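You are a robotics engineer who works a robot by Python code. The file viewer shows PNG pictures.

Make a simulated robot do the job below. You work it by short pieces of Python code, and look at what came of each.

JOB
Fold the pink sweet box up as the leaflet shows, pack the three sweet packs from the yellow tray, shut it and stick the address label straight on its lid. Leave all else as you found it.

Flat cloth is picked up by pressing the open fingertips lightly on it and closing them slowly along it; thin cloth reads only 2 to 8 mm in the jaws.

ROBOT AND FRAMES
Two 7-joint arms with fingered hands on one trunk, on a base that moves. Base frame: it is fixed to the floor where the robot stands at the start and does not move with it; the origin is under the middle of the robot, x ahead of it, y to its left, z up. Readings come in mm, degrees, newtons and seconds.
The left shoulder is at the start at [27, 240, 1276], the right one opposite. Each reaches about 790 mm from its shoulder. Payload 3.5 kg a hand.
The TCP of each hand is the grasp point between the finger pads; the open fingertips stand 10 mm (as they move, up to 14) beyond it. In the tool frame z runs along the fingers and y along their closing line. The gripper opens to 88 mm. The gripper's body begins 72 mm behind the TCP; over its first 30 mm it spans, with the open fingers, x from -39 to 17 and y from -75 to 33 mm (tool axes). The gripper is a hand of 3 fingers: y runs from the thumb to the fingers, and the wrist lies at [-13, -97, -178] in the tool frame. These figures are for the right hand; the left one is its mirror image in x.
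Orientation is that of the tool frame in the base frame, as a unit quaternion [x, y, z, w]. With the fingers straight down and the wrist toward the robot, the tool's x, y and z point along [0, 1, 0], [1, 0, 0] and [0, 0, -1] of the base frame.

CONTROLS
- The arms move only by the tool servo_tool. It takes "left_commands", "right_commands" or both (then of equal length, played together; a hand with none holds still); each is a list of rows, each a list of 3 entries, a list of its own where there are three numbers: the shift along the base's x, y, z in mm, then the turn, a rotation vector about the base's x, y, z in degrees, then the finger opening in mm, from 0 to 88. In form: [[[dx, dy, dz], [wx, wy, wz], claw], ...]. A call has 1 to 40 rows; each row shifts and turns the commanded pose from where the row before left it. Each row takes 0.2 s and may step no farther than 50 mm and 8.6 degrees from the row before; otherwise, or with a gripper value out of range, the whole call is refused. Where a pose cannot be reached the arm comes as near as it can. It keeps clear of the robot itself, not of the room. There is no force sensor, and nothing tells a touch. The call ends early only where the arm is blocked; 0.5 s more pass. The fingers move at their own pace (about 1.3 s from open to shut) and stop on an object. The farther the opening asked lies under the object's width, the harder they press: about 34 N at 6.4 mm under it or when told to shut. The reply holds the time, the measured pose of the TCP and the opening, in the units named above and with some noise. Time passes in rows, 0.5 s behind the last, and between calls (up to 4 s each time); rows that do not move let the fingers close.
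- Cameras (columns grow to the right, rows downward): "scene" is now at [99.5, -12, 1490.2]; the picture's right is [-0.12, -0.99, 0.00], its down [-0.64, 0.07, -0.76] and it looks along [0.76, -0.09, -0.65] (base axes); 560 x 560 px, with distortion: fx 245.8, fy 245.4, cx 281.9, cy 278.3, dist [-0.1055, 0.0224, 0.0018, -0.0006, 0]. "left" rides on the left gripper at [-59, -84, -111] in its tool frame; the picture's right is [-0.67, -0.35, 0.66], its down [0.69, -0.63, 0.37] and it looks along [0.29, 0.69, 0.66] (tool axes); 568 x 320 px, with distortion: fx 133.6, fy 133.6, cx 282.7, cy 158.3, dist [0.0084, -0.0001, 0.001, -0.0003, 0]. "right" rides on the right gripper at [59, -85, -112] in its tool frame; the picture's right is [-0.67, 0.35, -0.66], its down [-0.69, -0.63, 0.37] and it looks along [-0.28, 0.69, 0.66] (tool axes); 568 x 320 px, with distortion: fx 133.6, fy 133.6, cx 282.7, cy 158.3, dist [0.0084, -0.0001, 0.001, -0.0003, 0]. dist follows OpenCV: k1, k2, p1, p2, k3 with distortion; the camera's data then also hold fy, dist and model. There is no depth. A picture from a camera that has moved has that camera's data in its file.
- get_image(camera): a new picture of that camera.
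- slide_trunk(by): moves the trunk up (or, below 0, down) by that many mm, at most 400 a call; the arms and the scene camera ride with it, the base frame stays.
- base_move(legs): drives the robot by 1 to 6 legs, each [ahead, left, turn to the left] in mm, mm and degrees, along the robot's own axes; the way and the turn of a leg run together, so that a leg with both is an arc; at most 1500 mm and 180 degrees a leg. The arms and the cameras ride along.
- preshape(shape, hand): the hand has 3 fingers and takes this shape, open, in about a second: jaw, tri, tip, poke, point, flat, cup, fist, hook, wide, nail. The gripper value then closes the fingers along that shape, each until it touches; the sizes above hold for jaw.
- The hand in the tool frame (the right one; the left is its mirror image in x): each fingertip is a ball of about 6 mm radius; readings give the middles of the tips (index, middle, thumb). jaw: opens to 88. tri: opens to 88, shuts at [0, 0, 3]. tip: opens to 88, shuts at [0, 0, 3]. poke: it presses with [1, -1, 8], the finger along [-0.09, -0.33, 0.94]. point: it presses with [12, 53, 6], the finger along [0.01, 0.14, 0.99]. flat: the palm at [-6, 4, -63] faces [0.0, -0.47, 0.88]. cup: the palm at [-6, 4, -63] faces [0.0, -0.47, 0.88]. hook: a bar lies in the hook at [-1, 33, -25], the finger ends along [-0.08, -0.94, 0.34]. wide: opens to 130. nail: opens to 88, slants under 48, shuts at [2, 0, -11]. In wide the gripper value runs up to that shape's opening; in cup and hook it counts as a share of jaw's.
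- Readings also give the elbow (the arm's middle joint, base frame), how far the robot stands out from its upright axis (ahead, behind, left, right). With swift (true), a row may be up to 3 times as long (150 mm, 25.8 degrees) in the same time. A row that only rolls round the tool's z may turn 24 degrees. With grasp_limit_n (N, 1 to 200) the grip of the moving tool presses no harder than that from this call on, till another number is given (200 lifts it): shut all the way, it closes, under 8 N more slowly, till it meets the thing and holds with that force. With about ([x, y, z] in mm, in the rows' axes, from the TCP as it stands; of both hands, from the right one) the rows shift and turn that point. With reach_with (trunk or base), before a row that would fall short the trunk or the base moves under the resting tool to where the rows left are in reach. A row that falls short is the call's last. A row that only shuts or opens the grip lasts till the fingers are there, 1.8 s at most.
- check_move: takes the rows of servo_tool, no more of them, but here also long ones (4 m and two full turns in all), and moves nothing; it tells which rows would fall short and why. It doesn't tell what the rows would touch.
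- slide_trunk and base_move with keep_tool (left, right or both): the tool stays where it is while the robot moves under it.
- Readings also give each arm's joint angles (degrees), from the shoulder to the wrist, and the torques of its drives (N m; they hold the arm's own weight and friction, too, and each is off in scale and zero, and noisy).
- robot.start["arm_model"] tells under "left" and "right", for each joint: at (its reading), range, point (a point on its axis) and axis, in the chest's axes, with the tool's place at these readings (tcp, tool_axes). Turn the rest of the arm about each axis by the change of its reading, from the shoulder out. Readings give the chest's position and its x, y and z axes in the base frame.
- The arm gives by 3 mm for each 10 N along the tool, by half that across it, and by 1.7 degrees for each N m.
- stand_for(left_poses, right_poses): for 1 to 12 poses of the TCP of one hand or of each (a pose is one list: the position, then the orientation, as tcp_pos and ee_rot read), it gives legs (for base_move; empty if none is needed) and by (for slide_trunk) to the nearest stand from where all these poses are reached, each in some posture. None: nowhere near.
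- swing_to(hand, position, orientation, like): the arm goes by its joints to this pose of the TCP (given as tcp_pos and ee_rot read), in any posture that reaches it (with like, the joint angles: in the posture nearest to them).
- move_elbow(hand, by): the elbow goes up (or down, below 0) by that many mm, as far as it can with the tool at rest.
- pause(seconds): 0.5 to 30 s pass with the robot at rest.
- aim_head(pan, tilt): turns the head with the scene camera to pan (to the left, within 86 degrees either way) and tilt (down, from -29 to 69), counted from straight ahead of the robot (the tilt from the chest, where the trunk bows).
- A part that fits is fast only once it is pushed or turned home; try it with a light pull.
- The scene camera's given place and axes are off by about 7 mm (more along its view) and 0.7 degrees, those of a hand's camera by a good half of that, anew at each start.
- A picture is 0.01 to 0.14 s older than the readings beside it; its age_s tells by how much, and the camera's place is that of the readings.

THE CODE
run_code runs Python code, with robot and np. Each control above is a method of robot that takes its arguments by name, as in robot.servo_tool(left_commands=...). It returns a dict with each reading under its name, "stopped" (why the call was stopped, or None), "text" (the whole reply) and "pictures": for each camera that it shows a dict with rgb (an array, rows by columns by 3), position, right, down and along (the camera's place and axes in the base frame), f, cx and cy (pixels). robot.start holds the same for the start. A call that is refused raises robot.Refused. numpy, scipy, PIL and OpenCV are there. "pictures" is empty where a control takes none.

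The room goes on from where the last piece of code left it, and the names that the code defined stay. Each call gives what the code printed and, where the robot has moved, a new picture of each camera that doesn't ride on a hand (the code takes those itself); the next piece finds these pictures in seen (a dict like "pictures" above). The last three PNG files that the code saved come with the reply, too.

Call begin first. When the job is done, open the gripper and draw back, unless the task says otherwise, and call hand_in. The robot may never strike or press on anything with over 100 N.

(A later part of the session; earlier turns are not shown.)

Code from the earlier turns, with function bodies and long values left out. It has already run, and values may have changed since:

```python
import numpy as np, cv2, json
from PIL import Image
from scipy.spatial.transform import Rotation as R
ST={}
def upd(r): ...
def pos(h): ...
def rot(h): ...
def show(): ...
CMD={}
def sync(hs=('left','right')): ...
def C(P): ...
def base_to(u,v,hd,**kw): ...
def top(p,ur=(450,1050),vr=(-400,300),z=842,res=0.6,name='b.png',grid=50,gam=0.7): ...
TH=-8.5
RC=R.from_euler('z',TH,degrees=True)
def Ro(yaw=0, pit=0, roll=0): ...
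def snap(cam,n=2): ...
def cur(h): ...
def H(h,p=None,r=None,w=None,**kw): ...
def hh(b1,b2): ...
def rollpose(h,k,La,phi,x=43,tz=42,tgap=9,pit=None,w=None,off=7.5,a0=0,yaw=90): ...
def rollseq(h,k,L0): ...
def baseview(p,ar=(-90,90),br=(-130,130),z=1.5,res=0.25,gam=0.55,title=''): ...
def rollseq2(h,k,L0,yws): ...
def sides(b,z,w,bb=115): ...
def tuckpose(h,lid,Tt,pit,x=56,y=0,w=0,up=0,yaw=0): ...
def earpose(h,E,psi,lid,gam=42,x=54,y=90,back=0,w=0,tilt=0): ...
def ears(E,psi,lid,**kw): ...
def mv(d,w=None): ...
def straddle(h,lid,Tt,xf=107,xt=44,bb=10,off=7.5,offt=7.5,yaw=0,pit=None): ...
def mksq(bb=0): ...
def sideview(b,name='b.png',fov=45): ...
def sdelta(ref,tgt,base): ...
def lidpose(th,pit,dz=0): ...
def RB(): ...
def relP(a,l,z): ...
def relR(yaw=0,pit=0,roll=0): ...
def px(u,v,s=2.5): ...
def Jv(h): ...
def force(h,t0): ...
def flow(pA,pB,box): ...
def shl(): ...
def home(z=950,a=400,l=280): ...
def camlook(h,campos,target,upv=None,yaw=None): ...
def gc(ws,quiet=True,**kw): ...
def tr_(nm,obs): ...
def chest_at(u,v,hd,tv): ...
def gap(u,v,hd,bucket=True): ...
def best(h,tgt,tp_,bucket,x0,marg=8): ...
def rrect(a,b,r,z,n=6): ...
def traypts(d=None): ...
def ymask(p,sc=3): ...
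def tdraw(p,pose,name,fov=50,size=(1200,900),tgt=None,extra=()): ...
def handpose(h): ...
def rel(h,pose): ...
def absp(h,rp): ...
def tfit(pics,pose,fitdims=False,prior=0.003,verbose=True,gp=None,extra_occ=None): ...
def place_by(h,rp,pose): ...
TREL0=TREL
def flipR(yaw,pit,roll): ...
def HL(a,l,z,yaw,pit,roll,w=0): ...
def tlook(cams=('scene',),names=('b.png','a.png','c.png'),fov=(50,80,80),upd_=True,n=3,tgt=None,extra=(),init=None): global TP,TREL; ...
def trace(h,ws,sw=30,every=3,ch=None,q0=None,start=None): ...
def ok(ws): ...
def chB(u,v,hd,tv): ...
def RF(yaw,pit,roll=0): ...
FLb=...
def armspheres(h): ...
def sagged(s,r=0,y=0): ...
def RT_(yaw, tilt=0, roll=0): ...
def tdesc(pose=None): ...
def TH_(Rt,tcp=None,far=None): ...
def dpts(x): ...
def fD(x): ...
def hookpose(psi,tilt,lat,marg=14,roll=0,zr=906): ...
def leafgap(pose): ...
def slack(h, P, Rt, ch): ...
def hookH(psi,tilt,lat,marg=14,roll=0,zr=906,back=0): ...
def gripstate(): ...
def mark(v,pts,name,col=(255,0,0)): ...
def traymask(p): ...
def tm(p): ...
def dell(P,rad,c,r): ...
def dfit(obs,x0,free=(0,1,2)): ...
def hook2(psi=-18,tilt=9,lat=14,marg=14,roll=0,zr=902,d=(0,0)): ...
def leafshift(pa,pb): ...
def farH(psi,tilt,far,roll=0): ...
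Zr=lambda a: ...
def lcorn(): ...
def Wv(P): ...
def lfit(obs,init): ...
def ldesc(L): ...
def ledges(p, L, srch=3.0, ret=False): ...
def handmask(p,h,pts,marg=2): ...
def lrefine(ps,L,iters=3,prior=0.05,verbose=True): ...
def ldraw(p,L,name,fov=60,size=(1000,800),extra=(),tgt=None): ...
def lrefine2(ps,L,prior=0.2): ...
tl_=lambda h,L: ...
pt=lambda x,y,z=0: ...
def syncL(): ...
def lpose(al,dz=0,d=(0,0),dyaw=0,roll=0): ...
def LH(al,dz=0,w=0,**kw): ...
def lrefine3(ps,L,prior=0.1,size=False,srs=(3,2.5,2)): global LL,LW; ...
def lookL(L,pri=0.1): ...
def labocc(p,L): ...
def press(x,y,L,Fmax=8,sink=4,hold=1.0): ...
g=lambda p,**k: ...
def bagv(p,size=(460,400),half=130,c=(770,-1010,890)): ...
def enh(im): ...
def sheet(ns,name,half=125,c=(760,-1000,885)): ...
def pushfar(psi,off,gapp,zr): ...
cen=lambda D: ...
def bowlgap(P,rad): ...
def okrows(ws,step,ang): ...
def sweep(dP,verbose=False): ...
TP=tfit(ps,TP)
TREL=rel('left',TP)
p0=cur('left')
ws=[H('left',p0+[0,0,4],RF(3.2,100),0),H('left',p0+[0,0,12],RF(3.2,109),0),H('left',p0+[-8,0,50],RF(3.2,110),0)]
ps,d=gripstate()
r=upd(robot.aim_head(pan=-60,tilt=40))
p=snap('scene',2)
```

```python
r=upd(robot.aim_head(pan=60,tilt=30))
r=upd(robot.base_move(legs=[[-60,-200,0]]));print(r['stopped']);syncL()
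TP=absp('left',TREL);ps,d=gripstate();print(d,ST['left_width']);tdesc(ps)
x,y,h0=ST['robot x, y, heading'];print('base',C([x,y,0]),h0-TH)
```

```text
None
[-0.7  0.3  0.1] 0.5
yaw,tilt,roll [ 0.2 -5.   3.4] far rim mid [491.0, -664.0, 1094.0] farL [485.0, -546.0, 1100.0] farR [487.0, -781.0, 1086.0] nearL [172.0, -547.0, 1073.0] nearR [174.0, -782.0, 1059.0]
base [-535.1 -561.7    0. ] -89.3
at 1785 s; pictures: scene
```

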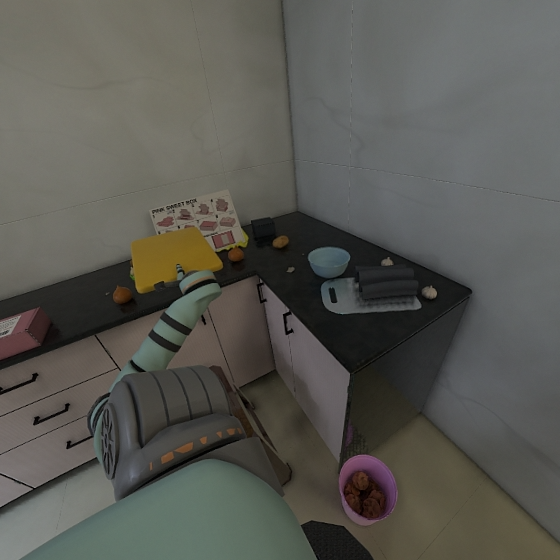

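```python
base_to(-560,-200,-89.3);syncL()
ps,d=gripstate();print(d,ST['left_width']);tdesc(ps)
print(shl())
Rb_,o=RB();print('tcp rel',Rb_.inv().apply(pos('left')-o) if False else Rb_.inv().apply(C(pos('left'))-o) , o)
print(np.degrees((flipR(92.5,110,180)*rot('left').inv()).magnitude()))
```

```text
base [-565.4 -200.9    0. ] -89.3
[-1.   0.6 -0.4] 0.2
yaw,tilt,roll [-0.2 -4.8  3.1] far rim mid [467.0, -305.0, 1093.0] farL [461.0, -187.0, 1099.0] farR [462.0, -423.0, 1086.0] nearL [148.0, -186.0, 1073.0] nearR [149.0, -422.0, 1060.0]
travel [-254.0, 200.0] chest [   4.    2. 1177.] shoulders [[43.0, 242.0, 1174.0], [42.0, -237.0, 1175.0]] bow 6.3 out [507.0, 259.0, 766.0, 476.0]
None
tcp rel [  82.9  796.9 1085.8] [-588.9 -115.1    0. ]
0.5083108810131233
at 1787 s; pictures: scene
```

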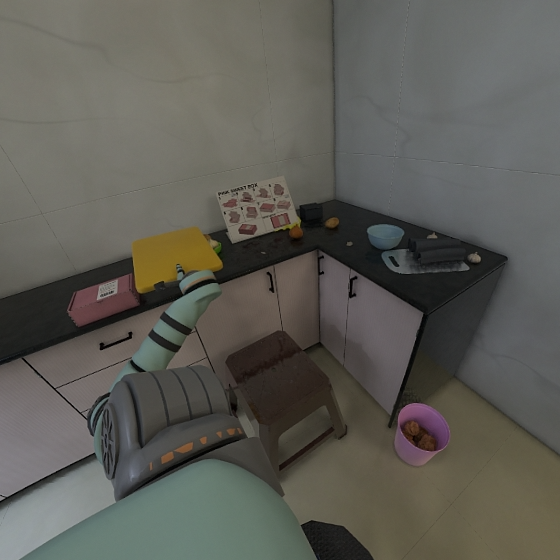

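```python
Rb_,o=RB();print('tcp rel',Rb_.inv().apply(pos('left')-o))
SW=[HL(300,700,1075,68,109,180),HL(450,540,1060,42,108,180),HL(540,330,1040,15,106,180),HL(560,200,1000,-5,103,180)]
print(okrows(SW,30,5))
print(FLb)
```

```text
tcp rel [ 113.7  753.5 1085.8]
OK 28
[{'left': (array([  68.4,  615.7, 1000. ]), Rotation.from_matrix(array([[ 0.5,  0.3,  0.8],
                            [ 0.9, -0.2, -0.5],
                            [ 0. ,  0.9, -0.3]])), 0)}, {'left': (array([ 97.5, 671.8, 930. ]), Rotation.from_matrix(array([[ 0.2,  0.9,  0.5],
                            [ 1. , -0.1, -0.1],
                            [-0. ,  0.5, -0.9]])), 0)}, {'left': (array([102.2, 701.5, 920. ]), Rotation.from_matrix(array([[ 0.9,  0.3,  0.3],
                            [ 0.4, -0.9, -0.1],
                            [ 0.3,  0.2, -0.9]])), 0)}, {'left': (array([ 82.5, 704.6, 910. ]), Rotation.from_matrix(array([[ 0.7, -0.6,  0.3],
                            [-0.6, -0.8, -0.1],
                            [ 0.3, -0.2, -0.9]])), 0)}, {'left': (array([ 58. , 678.1, 900. ]), Rotation.from_matrix(array([[-0.2, -0.8,  0.6],
                            [-1. ,  0.1, -0.1],
                            [ 0. , -0.6, -0.8]])), 0)}, {'left': (array([ 97.5, 671.8, 950. ]), Rotation.from_matrix(array([[-0.2, -0.4,  0.9],
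                            [-1. ,  0.1, -0.1],
                            [ 0. , -0.9, -0.4]])), 0)}, {'left': (array([ 117.3,  668.7, 1000. ]), Rotation.from_matrix(array([[-0.2,  0.2,  1. ],
                            [-1. , -0. , -0.2],
                            [ 0. , -1. ,  0.2]])), 0)}]
at 1787 s; pictures: scene
```

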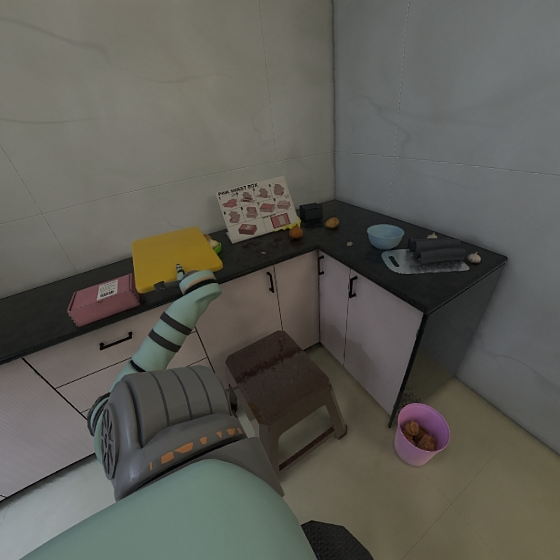

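```python
r=upd(robot.aim_head(pan=15,tilt=35))
gc(SW,step=24,ang=4)
ps,d=gripstate();print(d,ST['left_width']);tdesc(ps)
```

```text
left at [-358.6 -756.4 1000.9] err [-0.   2.   0.9] rot err 0.5 w 0.2 sw 49 q [28, 40, -29, 123, 24, -80, -108]
[-1.9 -1.7 -2.9] 0.2
yaw,tilt,roll [-96.7   3.5  -0.1] far rim mid [-392.0, -1030.0, 970.0] farL [-274.0, -1038.0, 971.0] farR [-509.0, -1011.0, 971.0] nearL [-238.0, -727.0, 990.0] nearR [-472.0, -699.0, 990.0]
at 1796 s; pictures: scene
```

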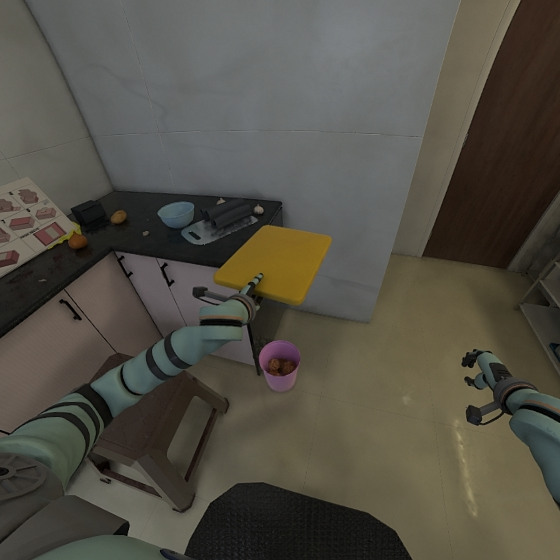

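```python
r=upd(robot.base_move(legs=[[0,0,89.3]]));print(r['stopped']);syncL()
ps,d=gripstate();print(d,ST['left_width']);tdesc(ps)
x,y,h0=ST['robot x, y, heading'];print('base',C([x,y,0]),h0-TH)
r=upd(robot.aim_head(pan=50,tilt=35))
```

```text
None
[-1.3 -2.3 -2.8] 0.1
yaw,tilt,roll [-6.4  2.8 -0.3] far rim mid [270.0, -31.0, 972.0] farL [278.0, 87.0, 971.0] farR [252.0, -148.0, 973.0] nearL [-34.0, 121.0, 987.0] nearR [-60.0, -113.0, 988.0]
base [-566.3 -201.7    0. ] 0.1999999999999993
at 1802 s; pictures: scene
```

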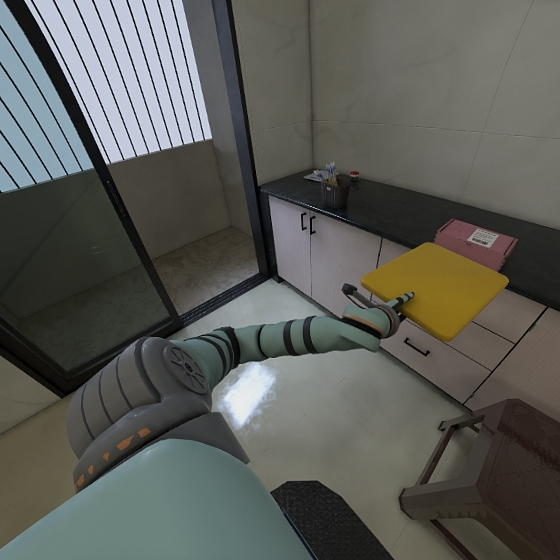

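```python
base_to(-560,300,0.2);syncL();shl()
ps,d=gripstate();print(d,ST['left_width']);tdesc(ps)
r=upd(robot.aim_head(pan=15,tilt=40))
FLr=[HL(540,260,970,0,65,180),HL(500,260,920,0,40,180),HL(520,290,930,0,20,120),HL(540,290,940,0,20,60),HL(540,260,950,0,30,0),HL(520,200,1000,-20,70,0),HL(520,200,1000,-25,102,0)]
for i in range(1,8): print(i,okrows(FLr[:i],45,8.4))
```

```text
base [-557.6  302.3    0. ] -0.3000000000000007
travel [-255.0, 200.0] chest [   6.   -1. 1178.] shoulders [[45.0, 238.0, 1175.0], [46.0, -240.0, 1174.0]] bow 6.3 out [571.0, 251.0, 483.0, 478.0]
[-0.7 -2.8 -0.9] 0.3
yaw,tilt,roll [-5.9  2.2  1.5] far rim mid [281.0, 473.0, 975.0] farL [287.0, 591.0, 978.0] farR [263.0, 356.0, 972.0] nearL [-25.0, 623.0, 990.0] nearR [-49.0, 388.0, 984.0]
1 OK 5
2 OK 8
3 OK 16
4 OK 24
5 OK 32
6 OK 38
7 long 42
at 1806 s; pictures: scene
```

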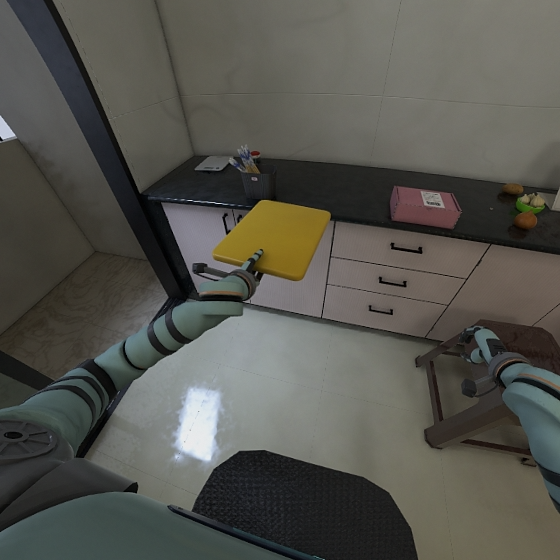

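```python
gc(FLr[:2],step=20,ang=4)
ps,d=gripstate();print(d,ST['left_width'])
```

```text
left at [-57.6 560.8 920.8] err [-1.4  1.5  0.8] rot err 0.5 w 0.1 sw 62 q [46, 50, -32, 105, 112, -132, -84]
[ 1.  -0.7 -2.2] 0.1
at 1810 s; pictures: scene
```

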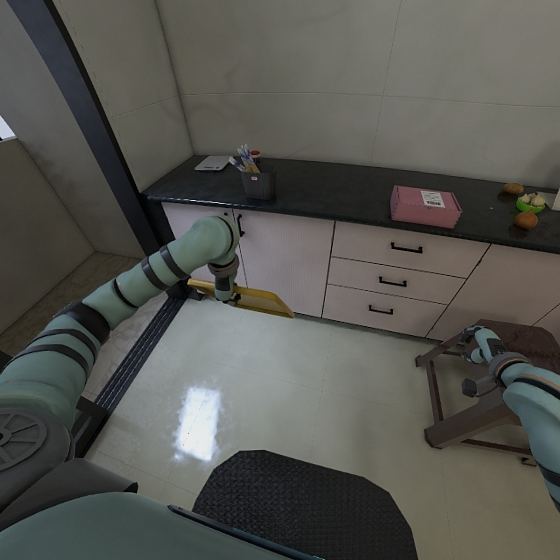

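```python
print(okrows(FLr[2:5],20,5))
gc(FLr[2:3],step=20,ang=5)
ps,d=gripstate();print(d,ST['left_width'])
gc(FLr[3:4],step=20,ang=5)
ps,d=gripstate();print(d,ST['left_width'])
gc(FLr[4:5],step=20,ang=5)
ps,d=gripstate();print(d,ST['left_width'])
```

```text
OK 38
left at [-34.5 590.7 930.3] err [1.6 1.4 0.3] rot err 0.2 w 0.2 sw 58 q [46, 53, -22, 83, 127, -114, -62]
[10.  -6.5 14.6] 0.2
left at [-16.6 590.  939.6] err [-0.5  0.9 -0.4] rot err 0.3 w 0.1 sw 52 q [28, 51, -8, 100, 95, -76, -24]
[13.6 -8.3  2.2] 0.1
left at [-17.8 559.7 949.3] err [-1.6  0.5 -0.7] rot err 0.7 w 0.1 sw 20 q [17, 19, 0, 121, 28, -76, 37]
[  5.2 -10.8   4.6] 0.1
at 1819 s; pictures: scene
```

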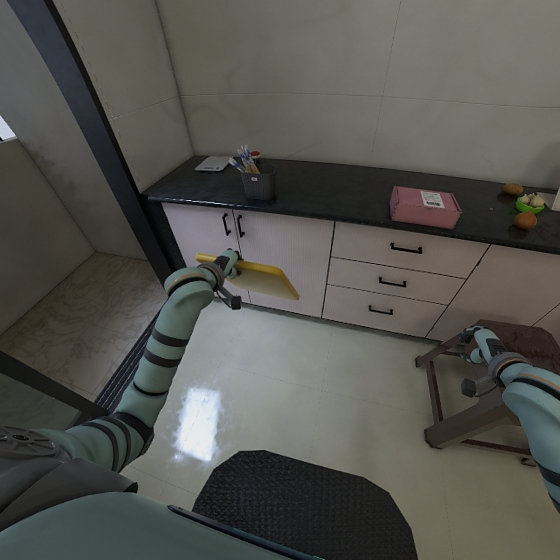

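```python
ps=tlook(('scene','left'),fov=(60,110),names=('b.png','a.png'),init=absp('left',TREL0))
print(okrows(FLr[5:],20,4))
gc(FLr[5:],step=20,ang=4)
ps=tlook(('scene','left'),fov=(60,110),names=('c.png','d.png'))
print(ST['left_width'],TP[0].as_euler('ZYX',degrees=True),TP[1])
```

```text
tray t [ 48.3 551.1 854.6] euler ZYX [79.3 -0.  57. ] res 1.98 n [82, 91] 
sag [-3.8 -4.5  9.1] tips in tray [[-8.3, 113.2, 0.3], [7.1, 114.5, 0.3], [-4.8, 113.5, -9.3]] zmin 723
OK 21
left at [ -37.7  500.1 1000.4] err [-1.2  0.8  0.4] rot err 0.5 w 0.1 sw 28 q [11, 20, -11, 91, -5, 56, 0]
tray t [  62.5  443.2 1014.3] euler ZYX [61.1 -7.  -9.1] res 0.25 n [110, 93] 
sag [ 2.  -4.1  6.2] tips in tray [[-5.5, 113.2, 8.1], [10.0, 115.1, 7.9], [0.3, 114.2, -2.0]] zmin 977
0.1 [61.1 -7.  -9.1] [  62.5  443.2 1014.3]
at 1825 s; pictures: scene, a.png, c.png, d.png
```

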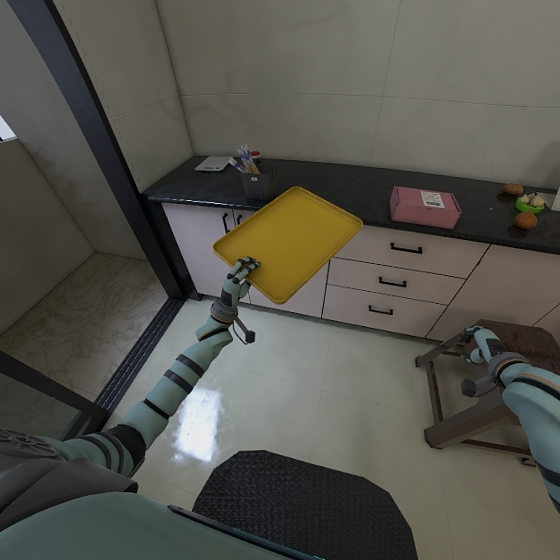

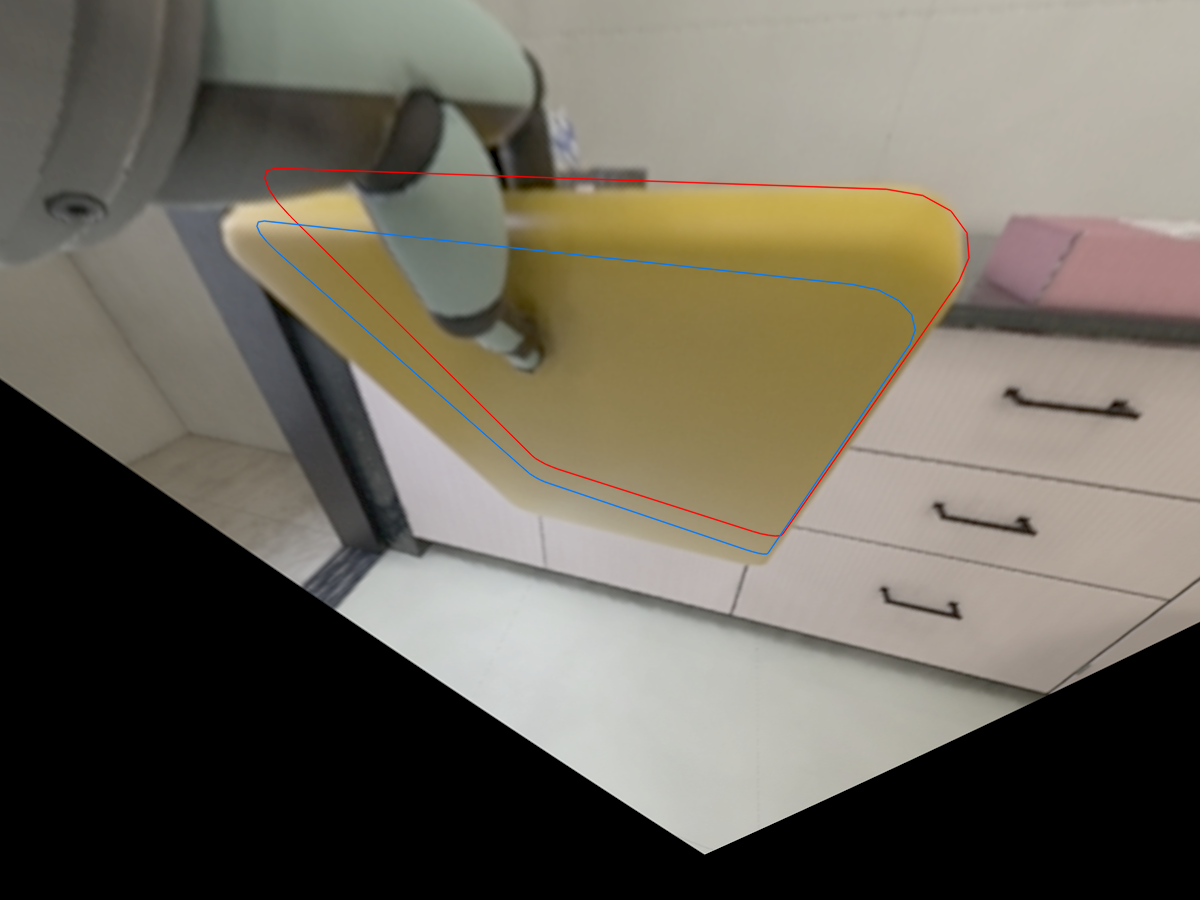

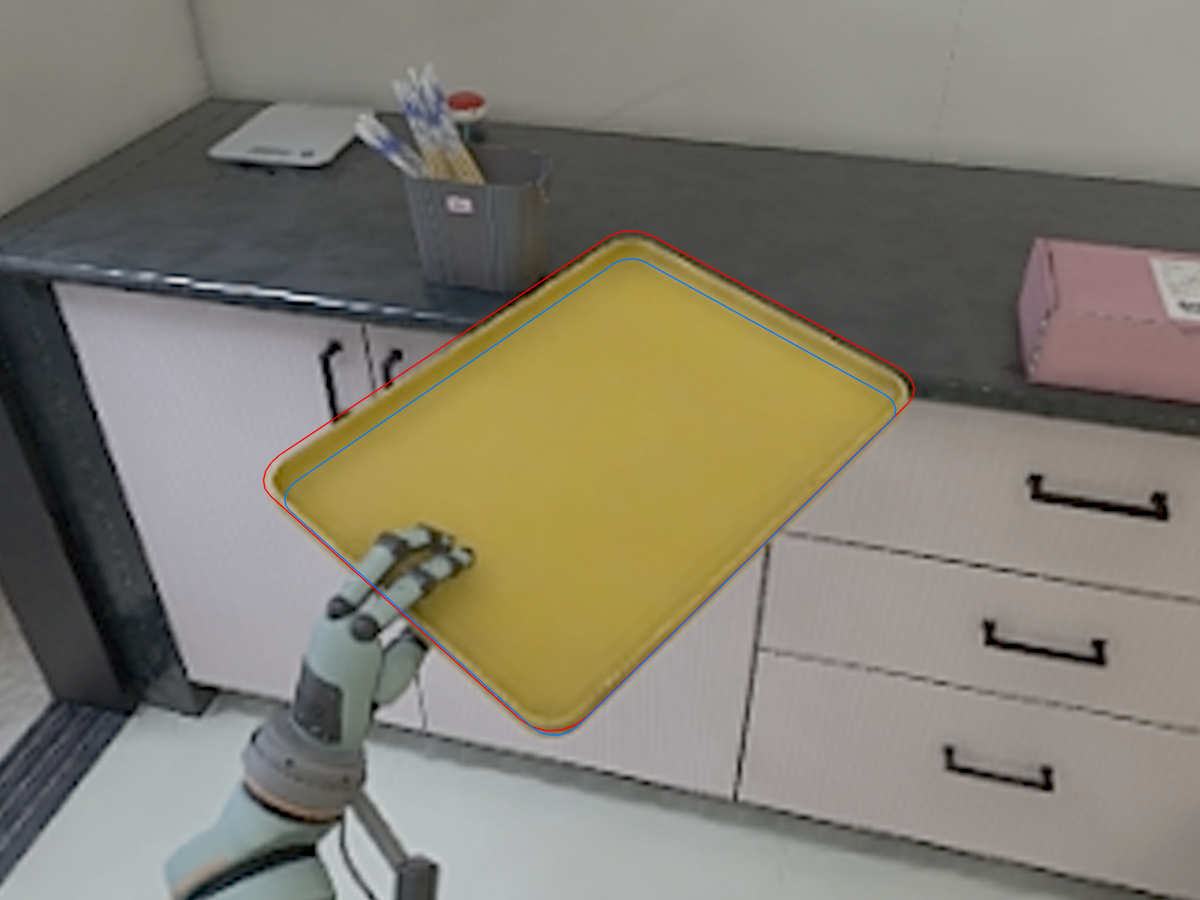

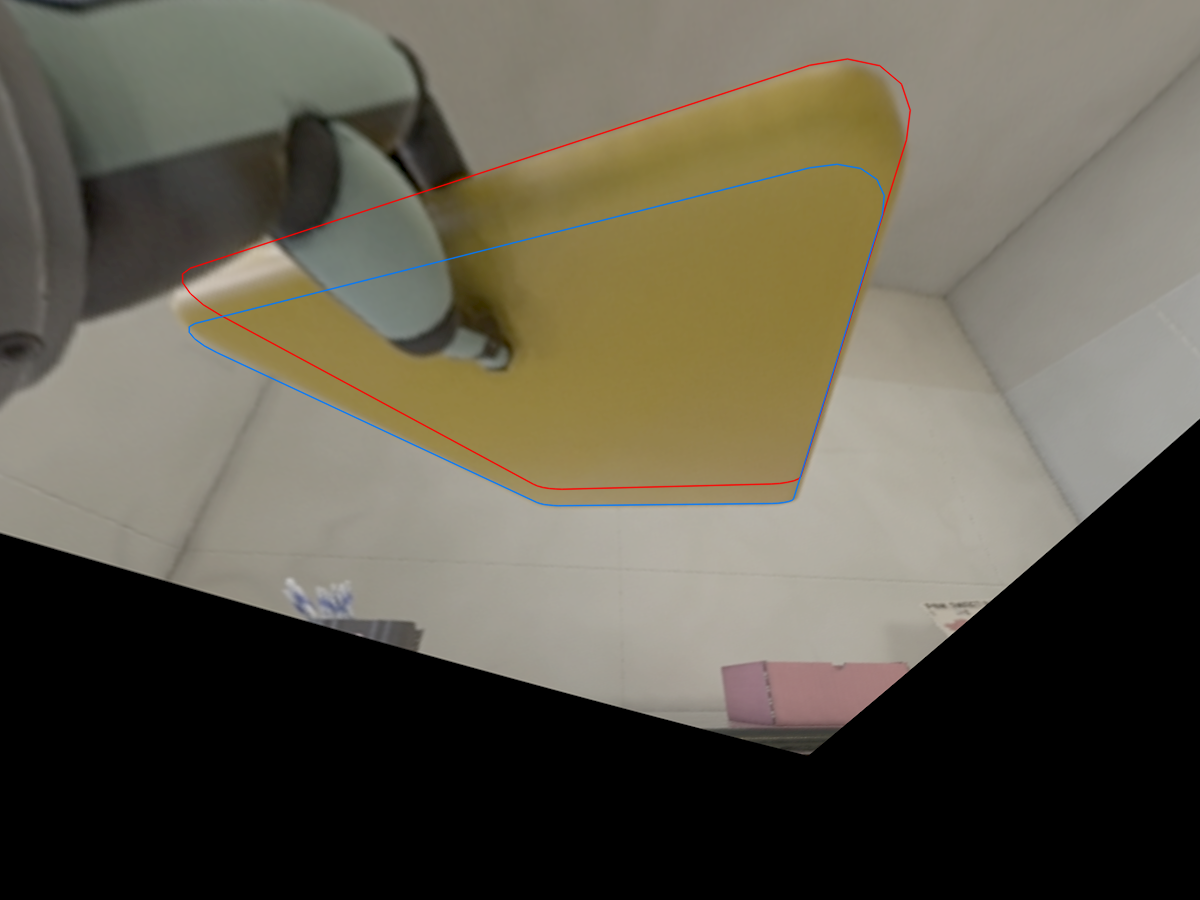

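```python
def RU_(yaw,tilt=0,roll=0): # upright tray; tilt>0: far end (-y) down
    return R.from_euler('ZYX',[yaw,roll,tilt],degrees=True)
def TU_(Rt,tcp=None,ctr=None,w=0):
    Rh_=Rt*TREL[0].inv()
    if tcp is None: tcp=np.array(ctr,float)-Rh_.apply(TREL[1])
    return H('left',tcp,RC*Rh_,w)
w=TU_(RU_(48),ctr=(506,372,850));print(C(w['left'][0]),(RC.inv()*w['left'][1]).as_matrix().round(2))
x,y,h0=ST['robot x, y, heading'];bc=C([x,y,0]);off=bc-np.array([-60,430,0]);print(off)
ws=[TU_(RU_(48,-5),ctr=np.array((506,372,970))+off),TU_(RU_(48,0),ctr=np.array((506,372,850))+off)]
print(okrows(ws[:1],20,4),okrows(ws,20,4))
print(ST['right_joint angles'],C(pos('right'))-bc)
```

```text
[419.6 449.3 854.4] [[ 0.6  0.   0.8]
 [ 0.8  0.1 -0.6]
 [-0.1  1.   0. ]]
[-497.6 -127.9    0. ]
OK 10 OK 16
[2.9, 33.4, -2.2, 126.9, 33.9, -72.3, 45.0] [ 467.9 -298.6  896. ]
at 1825 s; pictures: scene
```

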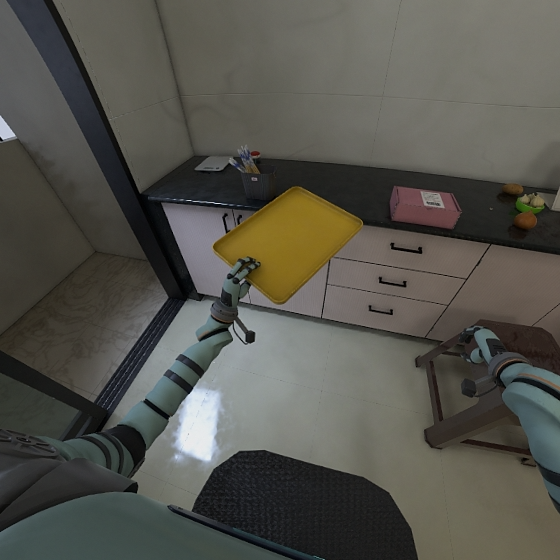

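```python
gc(ws[:1],step=20,ang=4)
sync();CMD['left'][2]=0
gc([{'right':(relP(340,-380,900),relR(0,20),20)}],step=30,ang=6)
syncL()
ps=tlook(('scene','left'),fov=(70,110),names=('b.png','a.png'))
print(TP[0].as_euler('ZYX',degrees=True),TP[1]);shl()
```

```text
left at [-79.7 322.  964.3] err [-1.7  0.6  0.1] rot err 0.3 w 0.1 sw 11 q [11, 6, -27, 89, -7, 51, -2]
right at [-219.8  -80.4  901.3] err [-0.3 -0.7  1.3] rot err 0.2 w 21.1 sw 64 q [-30, 44, 17, 139, 46, -54, 36]
tray t [  3.2 239.1 964.7] euler ZYX [ 43.9 -12.4  -2.4] res 0.27 n [110, 94] 
sag [ 3.6 -8.8 18.4] tips in tray [[-4.3, 113.6, 9.2], [8.1, 116.4, 8.3], [-0.6, 114.2, -1.4]] zmin 934
[ 43.9 -12.4  -2.4] [  3.2 239.1 964.7]
travel [-255.0, 200.0] chest [   5.    1. 1179.] shoulders [[43.0, 240.0, 1176.0], [44.0, -239.0, 1176.0]] bow 6.2 out [495.0, 251.0, 324.0, 523.0]
at 1830 s; pictures: scene, b.png, a.png
```

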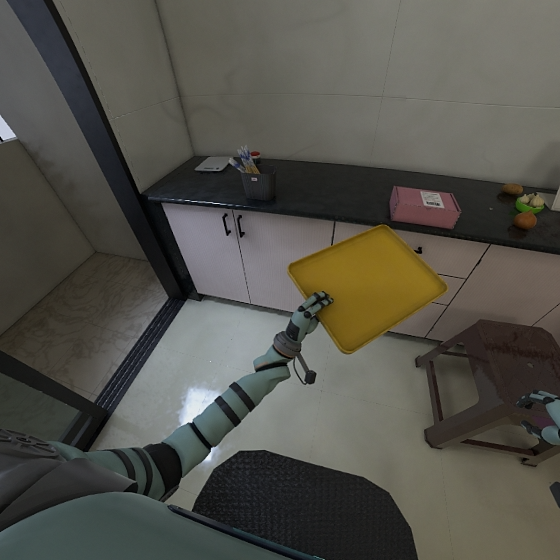

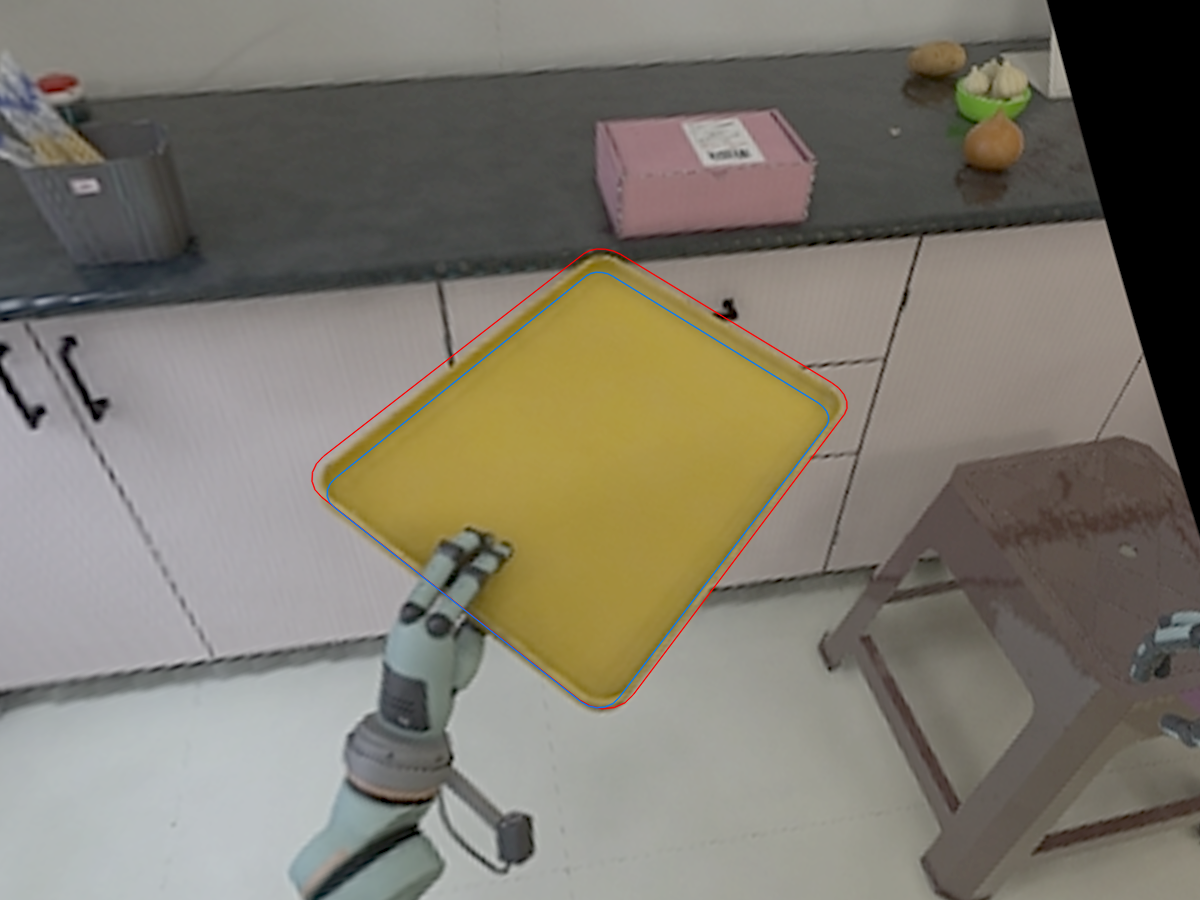

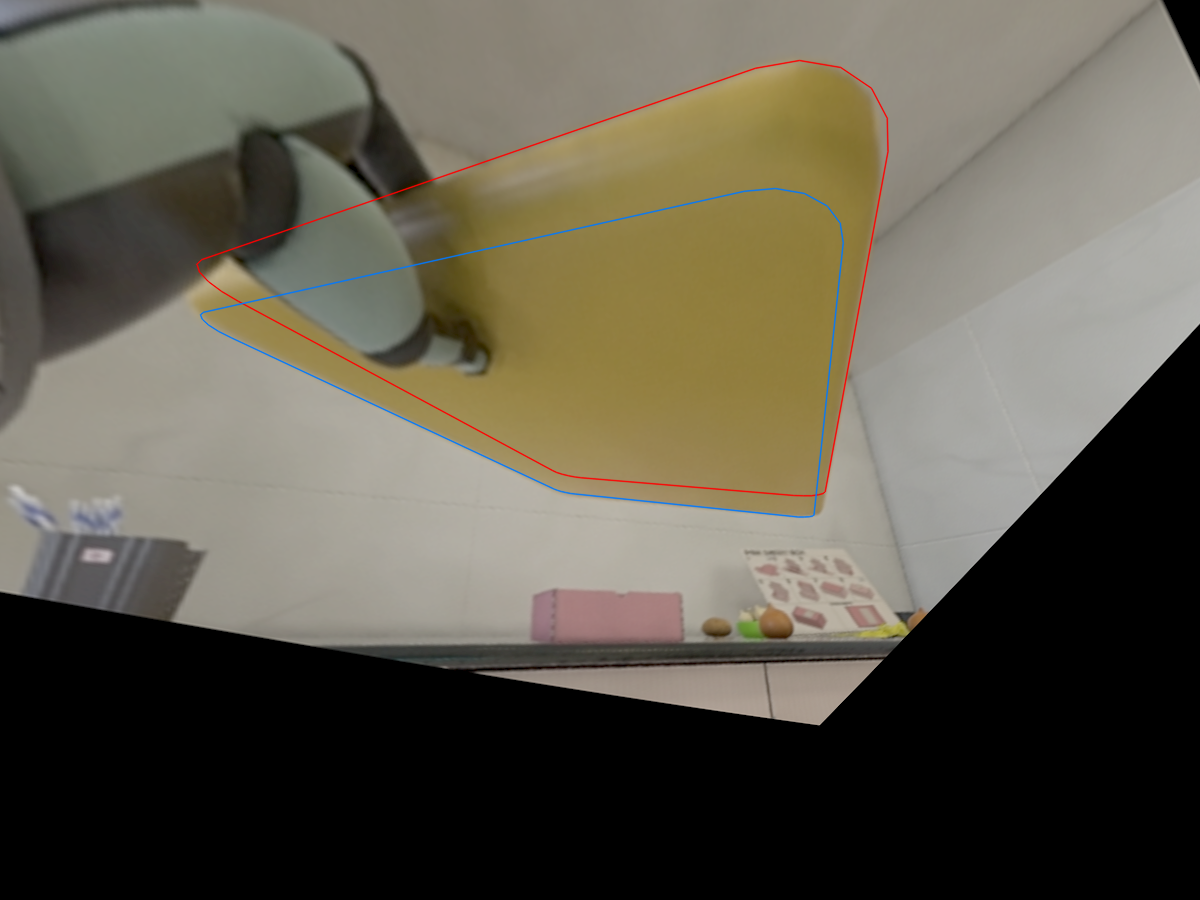

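```python
base_to(-280,430,-0.3);syncL()
ps=tlook(('scene','left'),fov=(70,110),names=('b.png','a.png'))
print(TP[0].as_euler('ZYX',degrees=True),TP[1],ST['left_width'])
```

```text
base [-283.6  434.1    0. ] -0.3000000000000007
tray t [281.7 369.4 965.4] euler ZYX [45.  -9.7 -3.4] res 0.39 n [110, 94] 
sag [ 3.  -7.7 15.8] tips in tray [[-4.3, 113.2, 10.2], [9.9, 115.4, 10.2], [-1.0, 113.7, -0.1]] zmin 938
[45.  -9.7 -3.4] [281.7 369.4 965.4] 0.1
at 1832 s; pictures: scene, b.png, a.png
```

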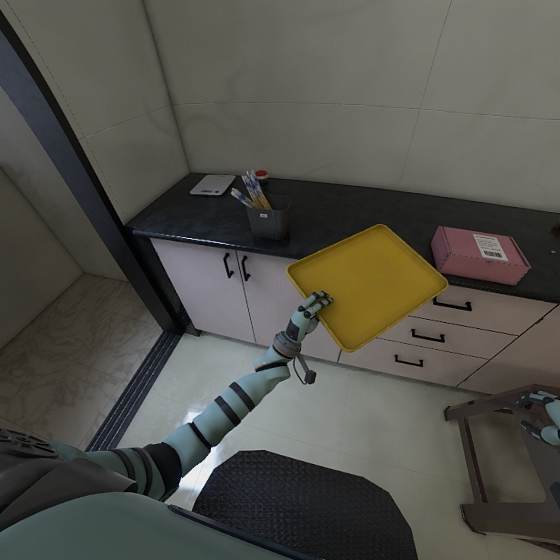

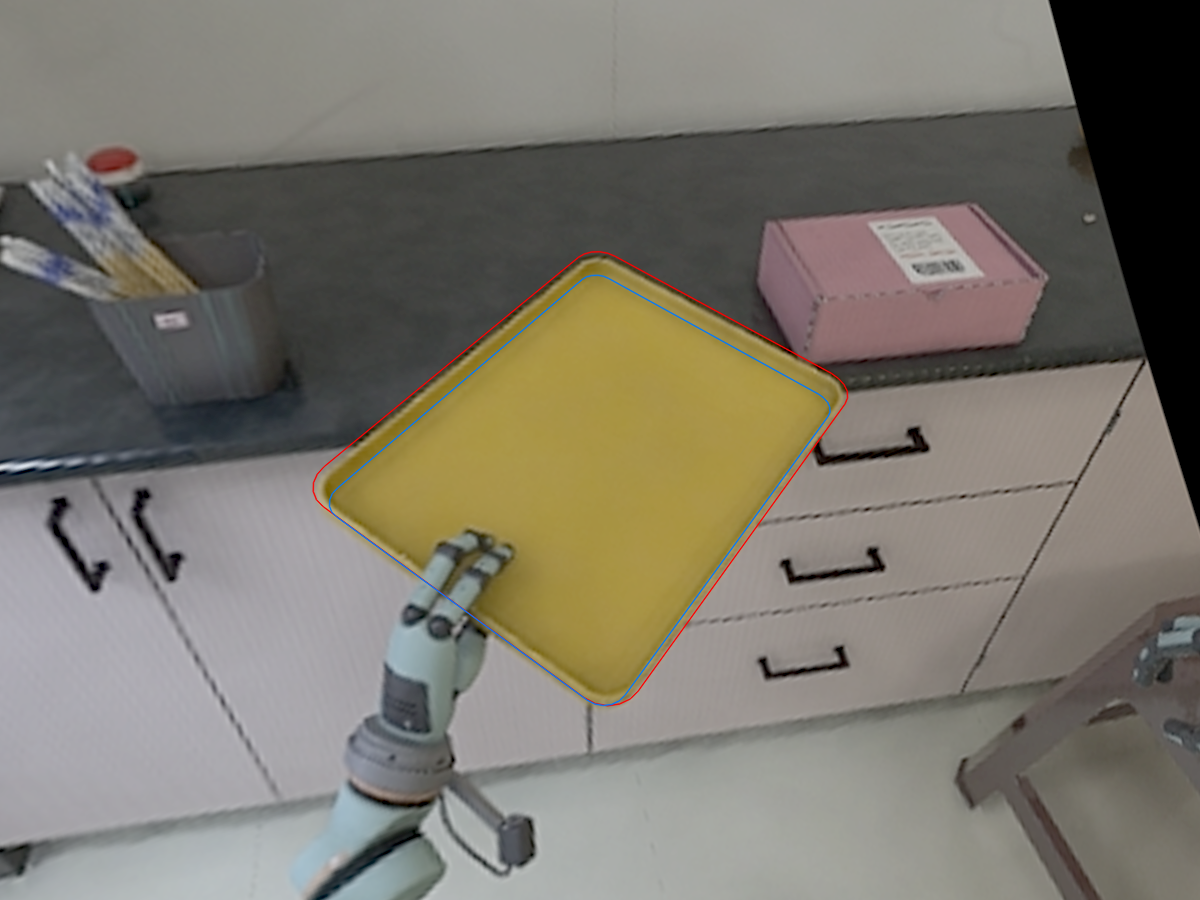

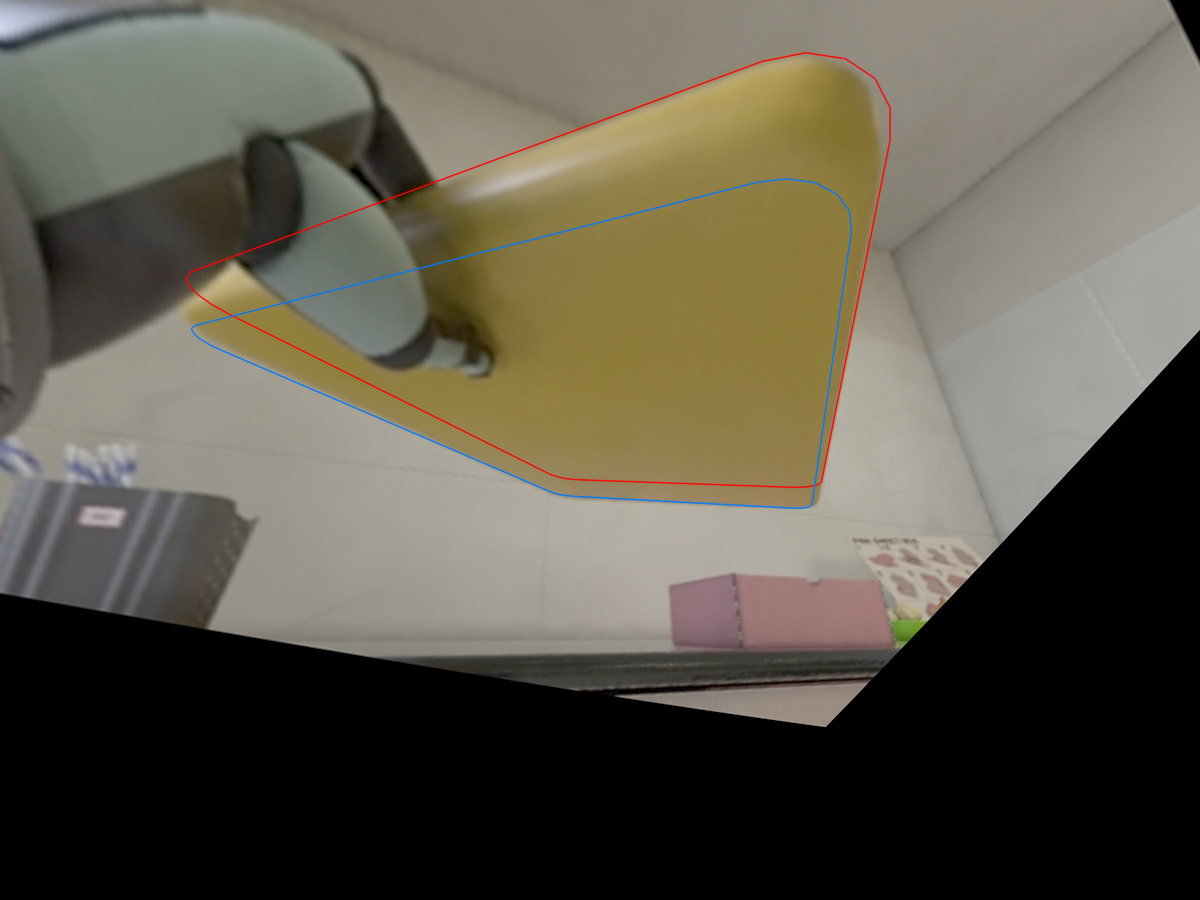

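```python
base_to(-62,434,-0.3);syncL()
r=upd(robot.aim_head(pan=0,tilt=45))
ps=tlook(('scene','left'),fov=(80,110),names=('b.png','a.png'))
print(TP[0].as_euler('ZYX',degrees=True),TP[1],ST['left_width'],C(pos('left')))
for sx,sy in((1,1),(1,-1),(-1,-1),(-1,1)): print((TP[0].apply([sx*118,sy*157,0])+TP[1]).round(0))
top(ps[0],ur=(280,900),vr=(-200,800),z=850,res=0.9,name='c.png')
```

```text
base [-62.5 432.5   0. ] -0.3000000000000007
tray t [519.  409.2 950.9] euler ZYX [74.4 52.   5.3] res 0.44 n [92, 87] 
sag [  0.1  21.3 -44.2] tips in tray [[-8.1, 110.7, 8.0], [7.5, 111.1, 9.8], [-11.6, 115.1, -1.9]] zmin 851
[74.4 52.   5.3] [519.  409.2 950.9] 0.8 [416.5 450.8 963. ]
[391. 532. 867.]
[686. 426. 849.]
[ 647.  286. 1035.]
[ 352.  392. 1053.]
at 1835 s; pictures: scene, b.png, a.png, c.png
```

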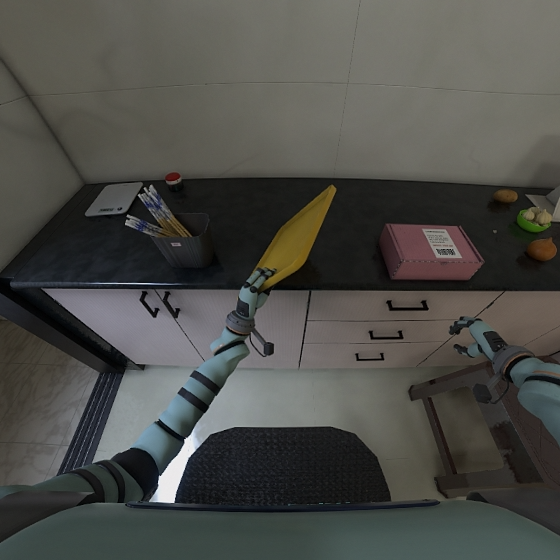

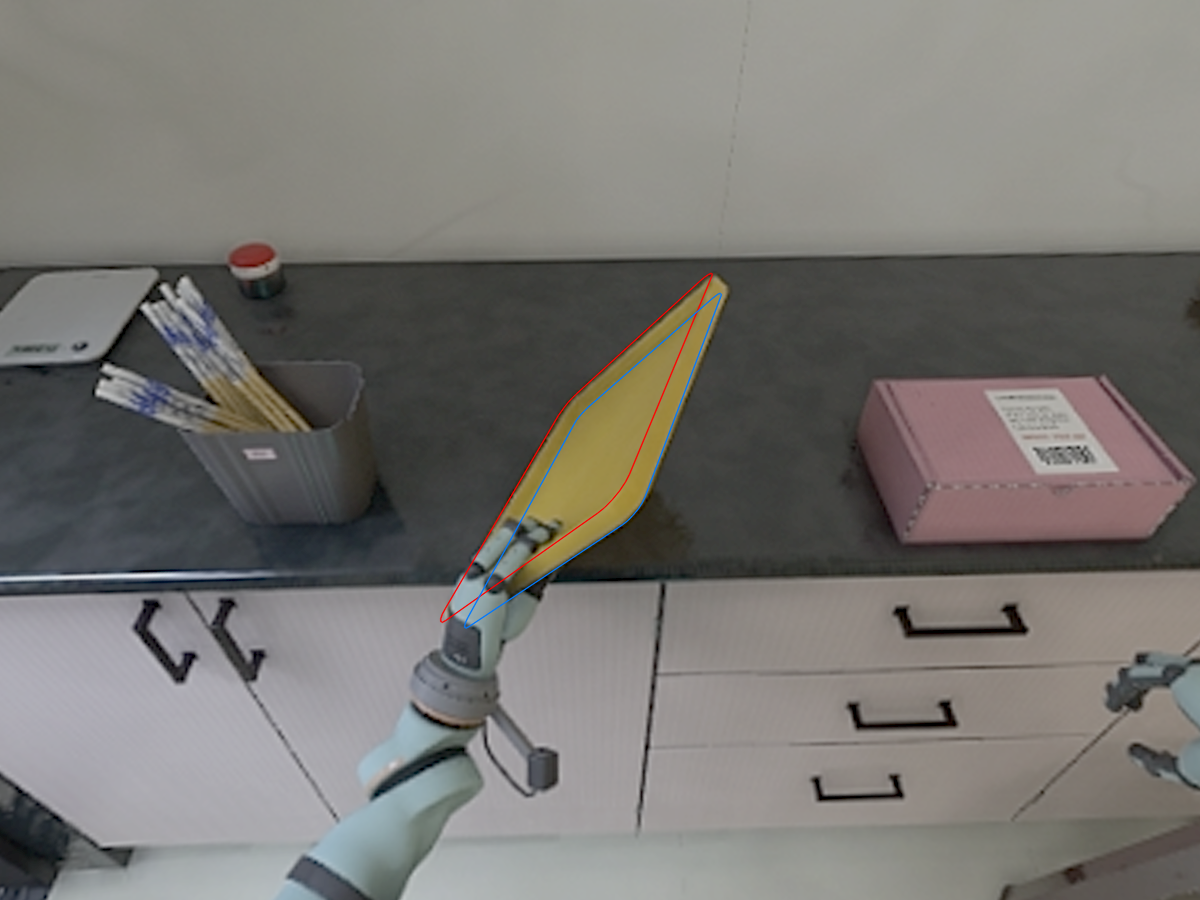

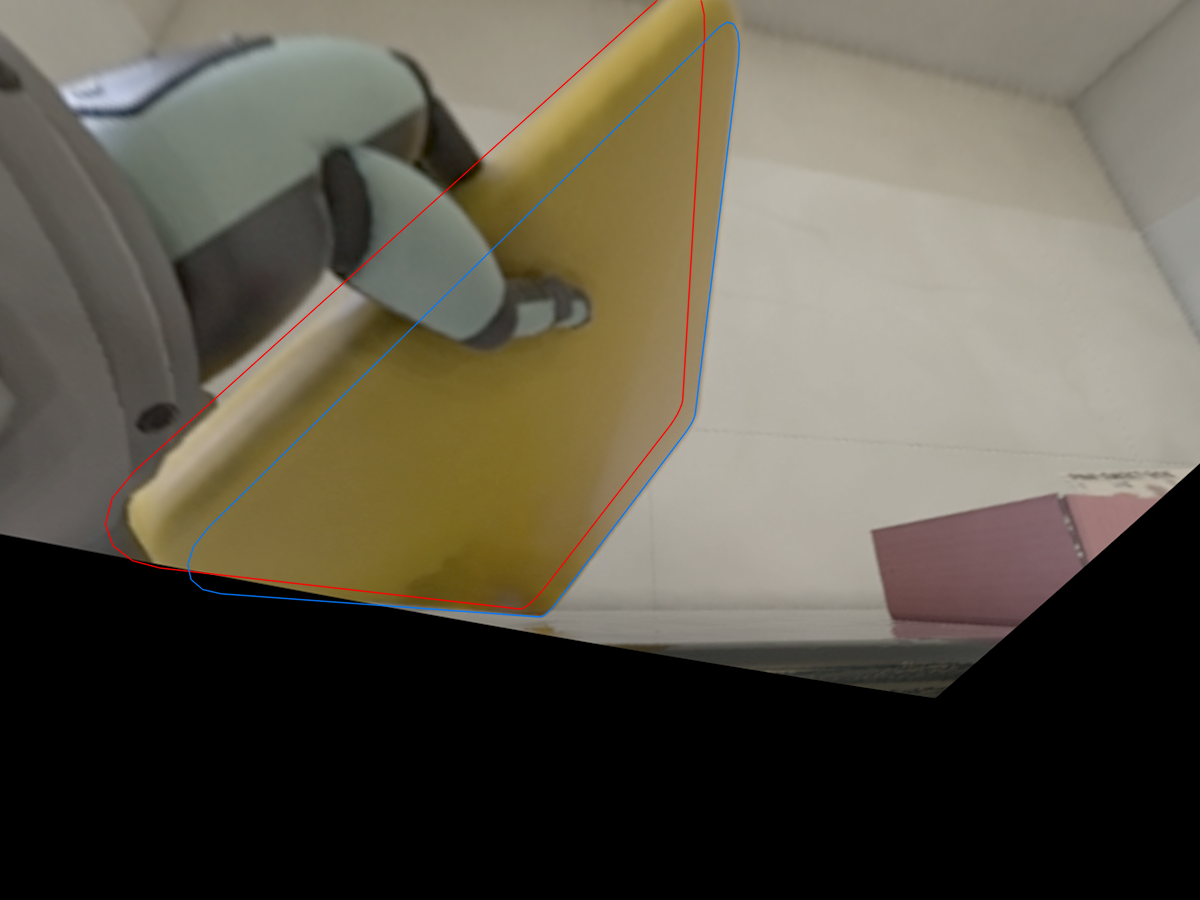

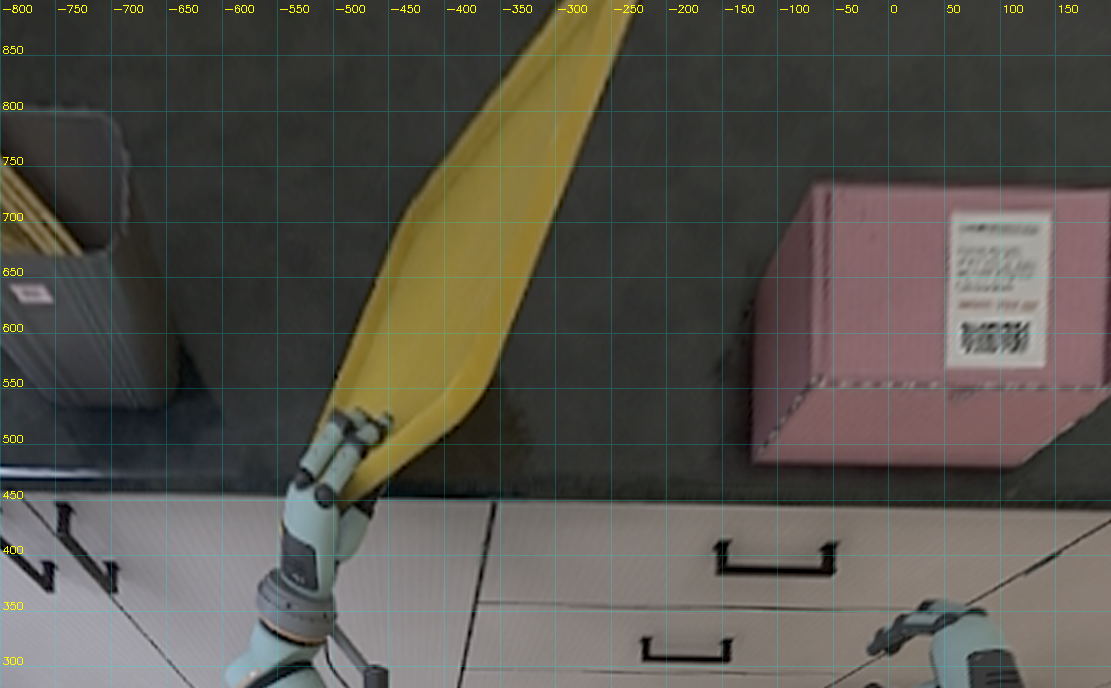

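```python
from scipy.spatial.transform import Slerp
gpT=TP[0].inv().apply(C(pos('left'))-TP[1]);print('tcp in tray',gpT)
e0=TP[0].as_euler('ZYX',degrees=True);cor=TP[0].apply([118,-157,0])+TP[1]
Rh0=RC.inv()*rot('left');Rh1=RC.inv()*Ro(-24,91)
sl=Slerp([0,1],R.concatenate([Rh0,Rh1]))
def LAY(s):
    Rt=R.from_euler('ZYX',[e0[0]+(70-e0[0])*s,e0[1]*(1-s),e0[2]*(1-s)**2],degrees=True)
    c=cor+s*np.array([12,-6,850-cor[2]])
    g=gpT*(1-s)+s*np.array([gpT[0],gpT[1],4.])
    ctr=c-Rt.apply([118,-157,0]);p=ctr+Rt.apply(g)
    return H('left',p,RC*sl(s),0),p,(Rt,ctr)
for s in(0,.2,.4,.6,.8,1): print(s,LAY(s)[1].round(0),LAY(s)[2][1].round(0))
syncL()
print(okrows([LAY(s)[0] for s in np.linspace(0.1,1,10)],10,3))
```

```text
tcp in tray [ -1.8 111.    7.2]
0 [417. 451. 963.] [519. 409. 951.]
0.2 [411. 429. 945.] [515. 391. 934.]
0.4 [407. 413. 924.] [512. 377. 915.]
0.6 [405. 403. 901.] [510. 368. 894.]
0.8 [404. 399. 877.] [509. 363. 872.]
1 [405. 399. 854.] [510. 363. 850.]
OK 20
at 1835 s; pictures: scene
```

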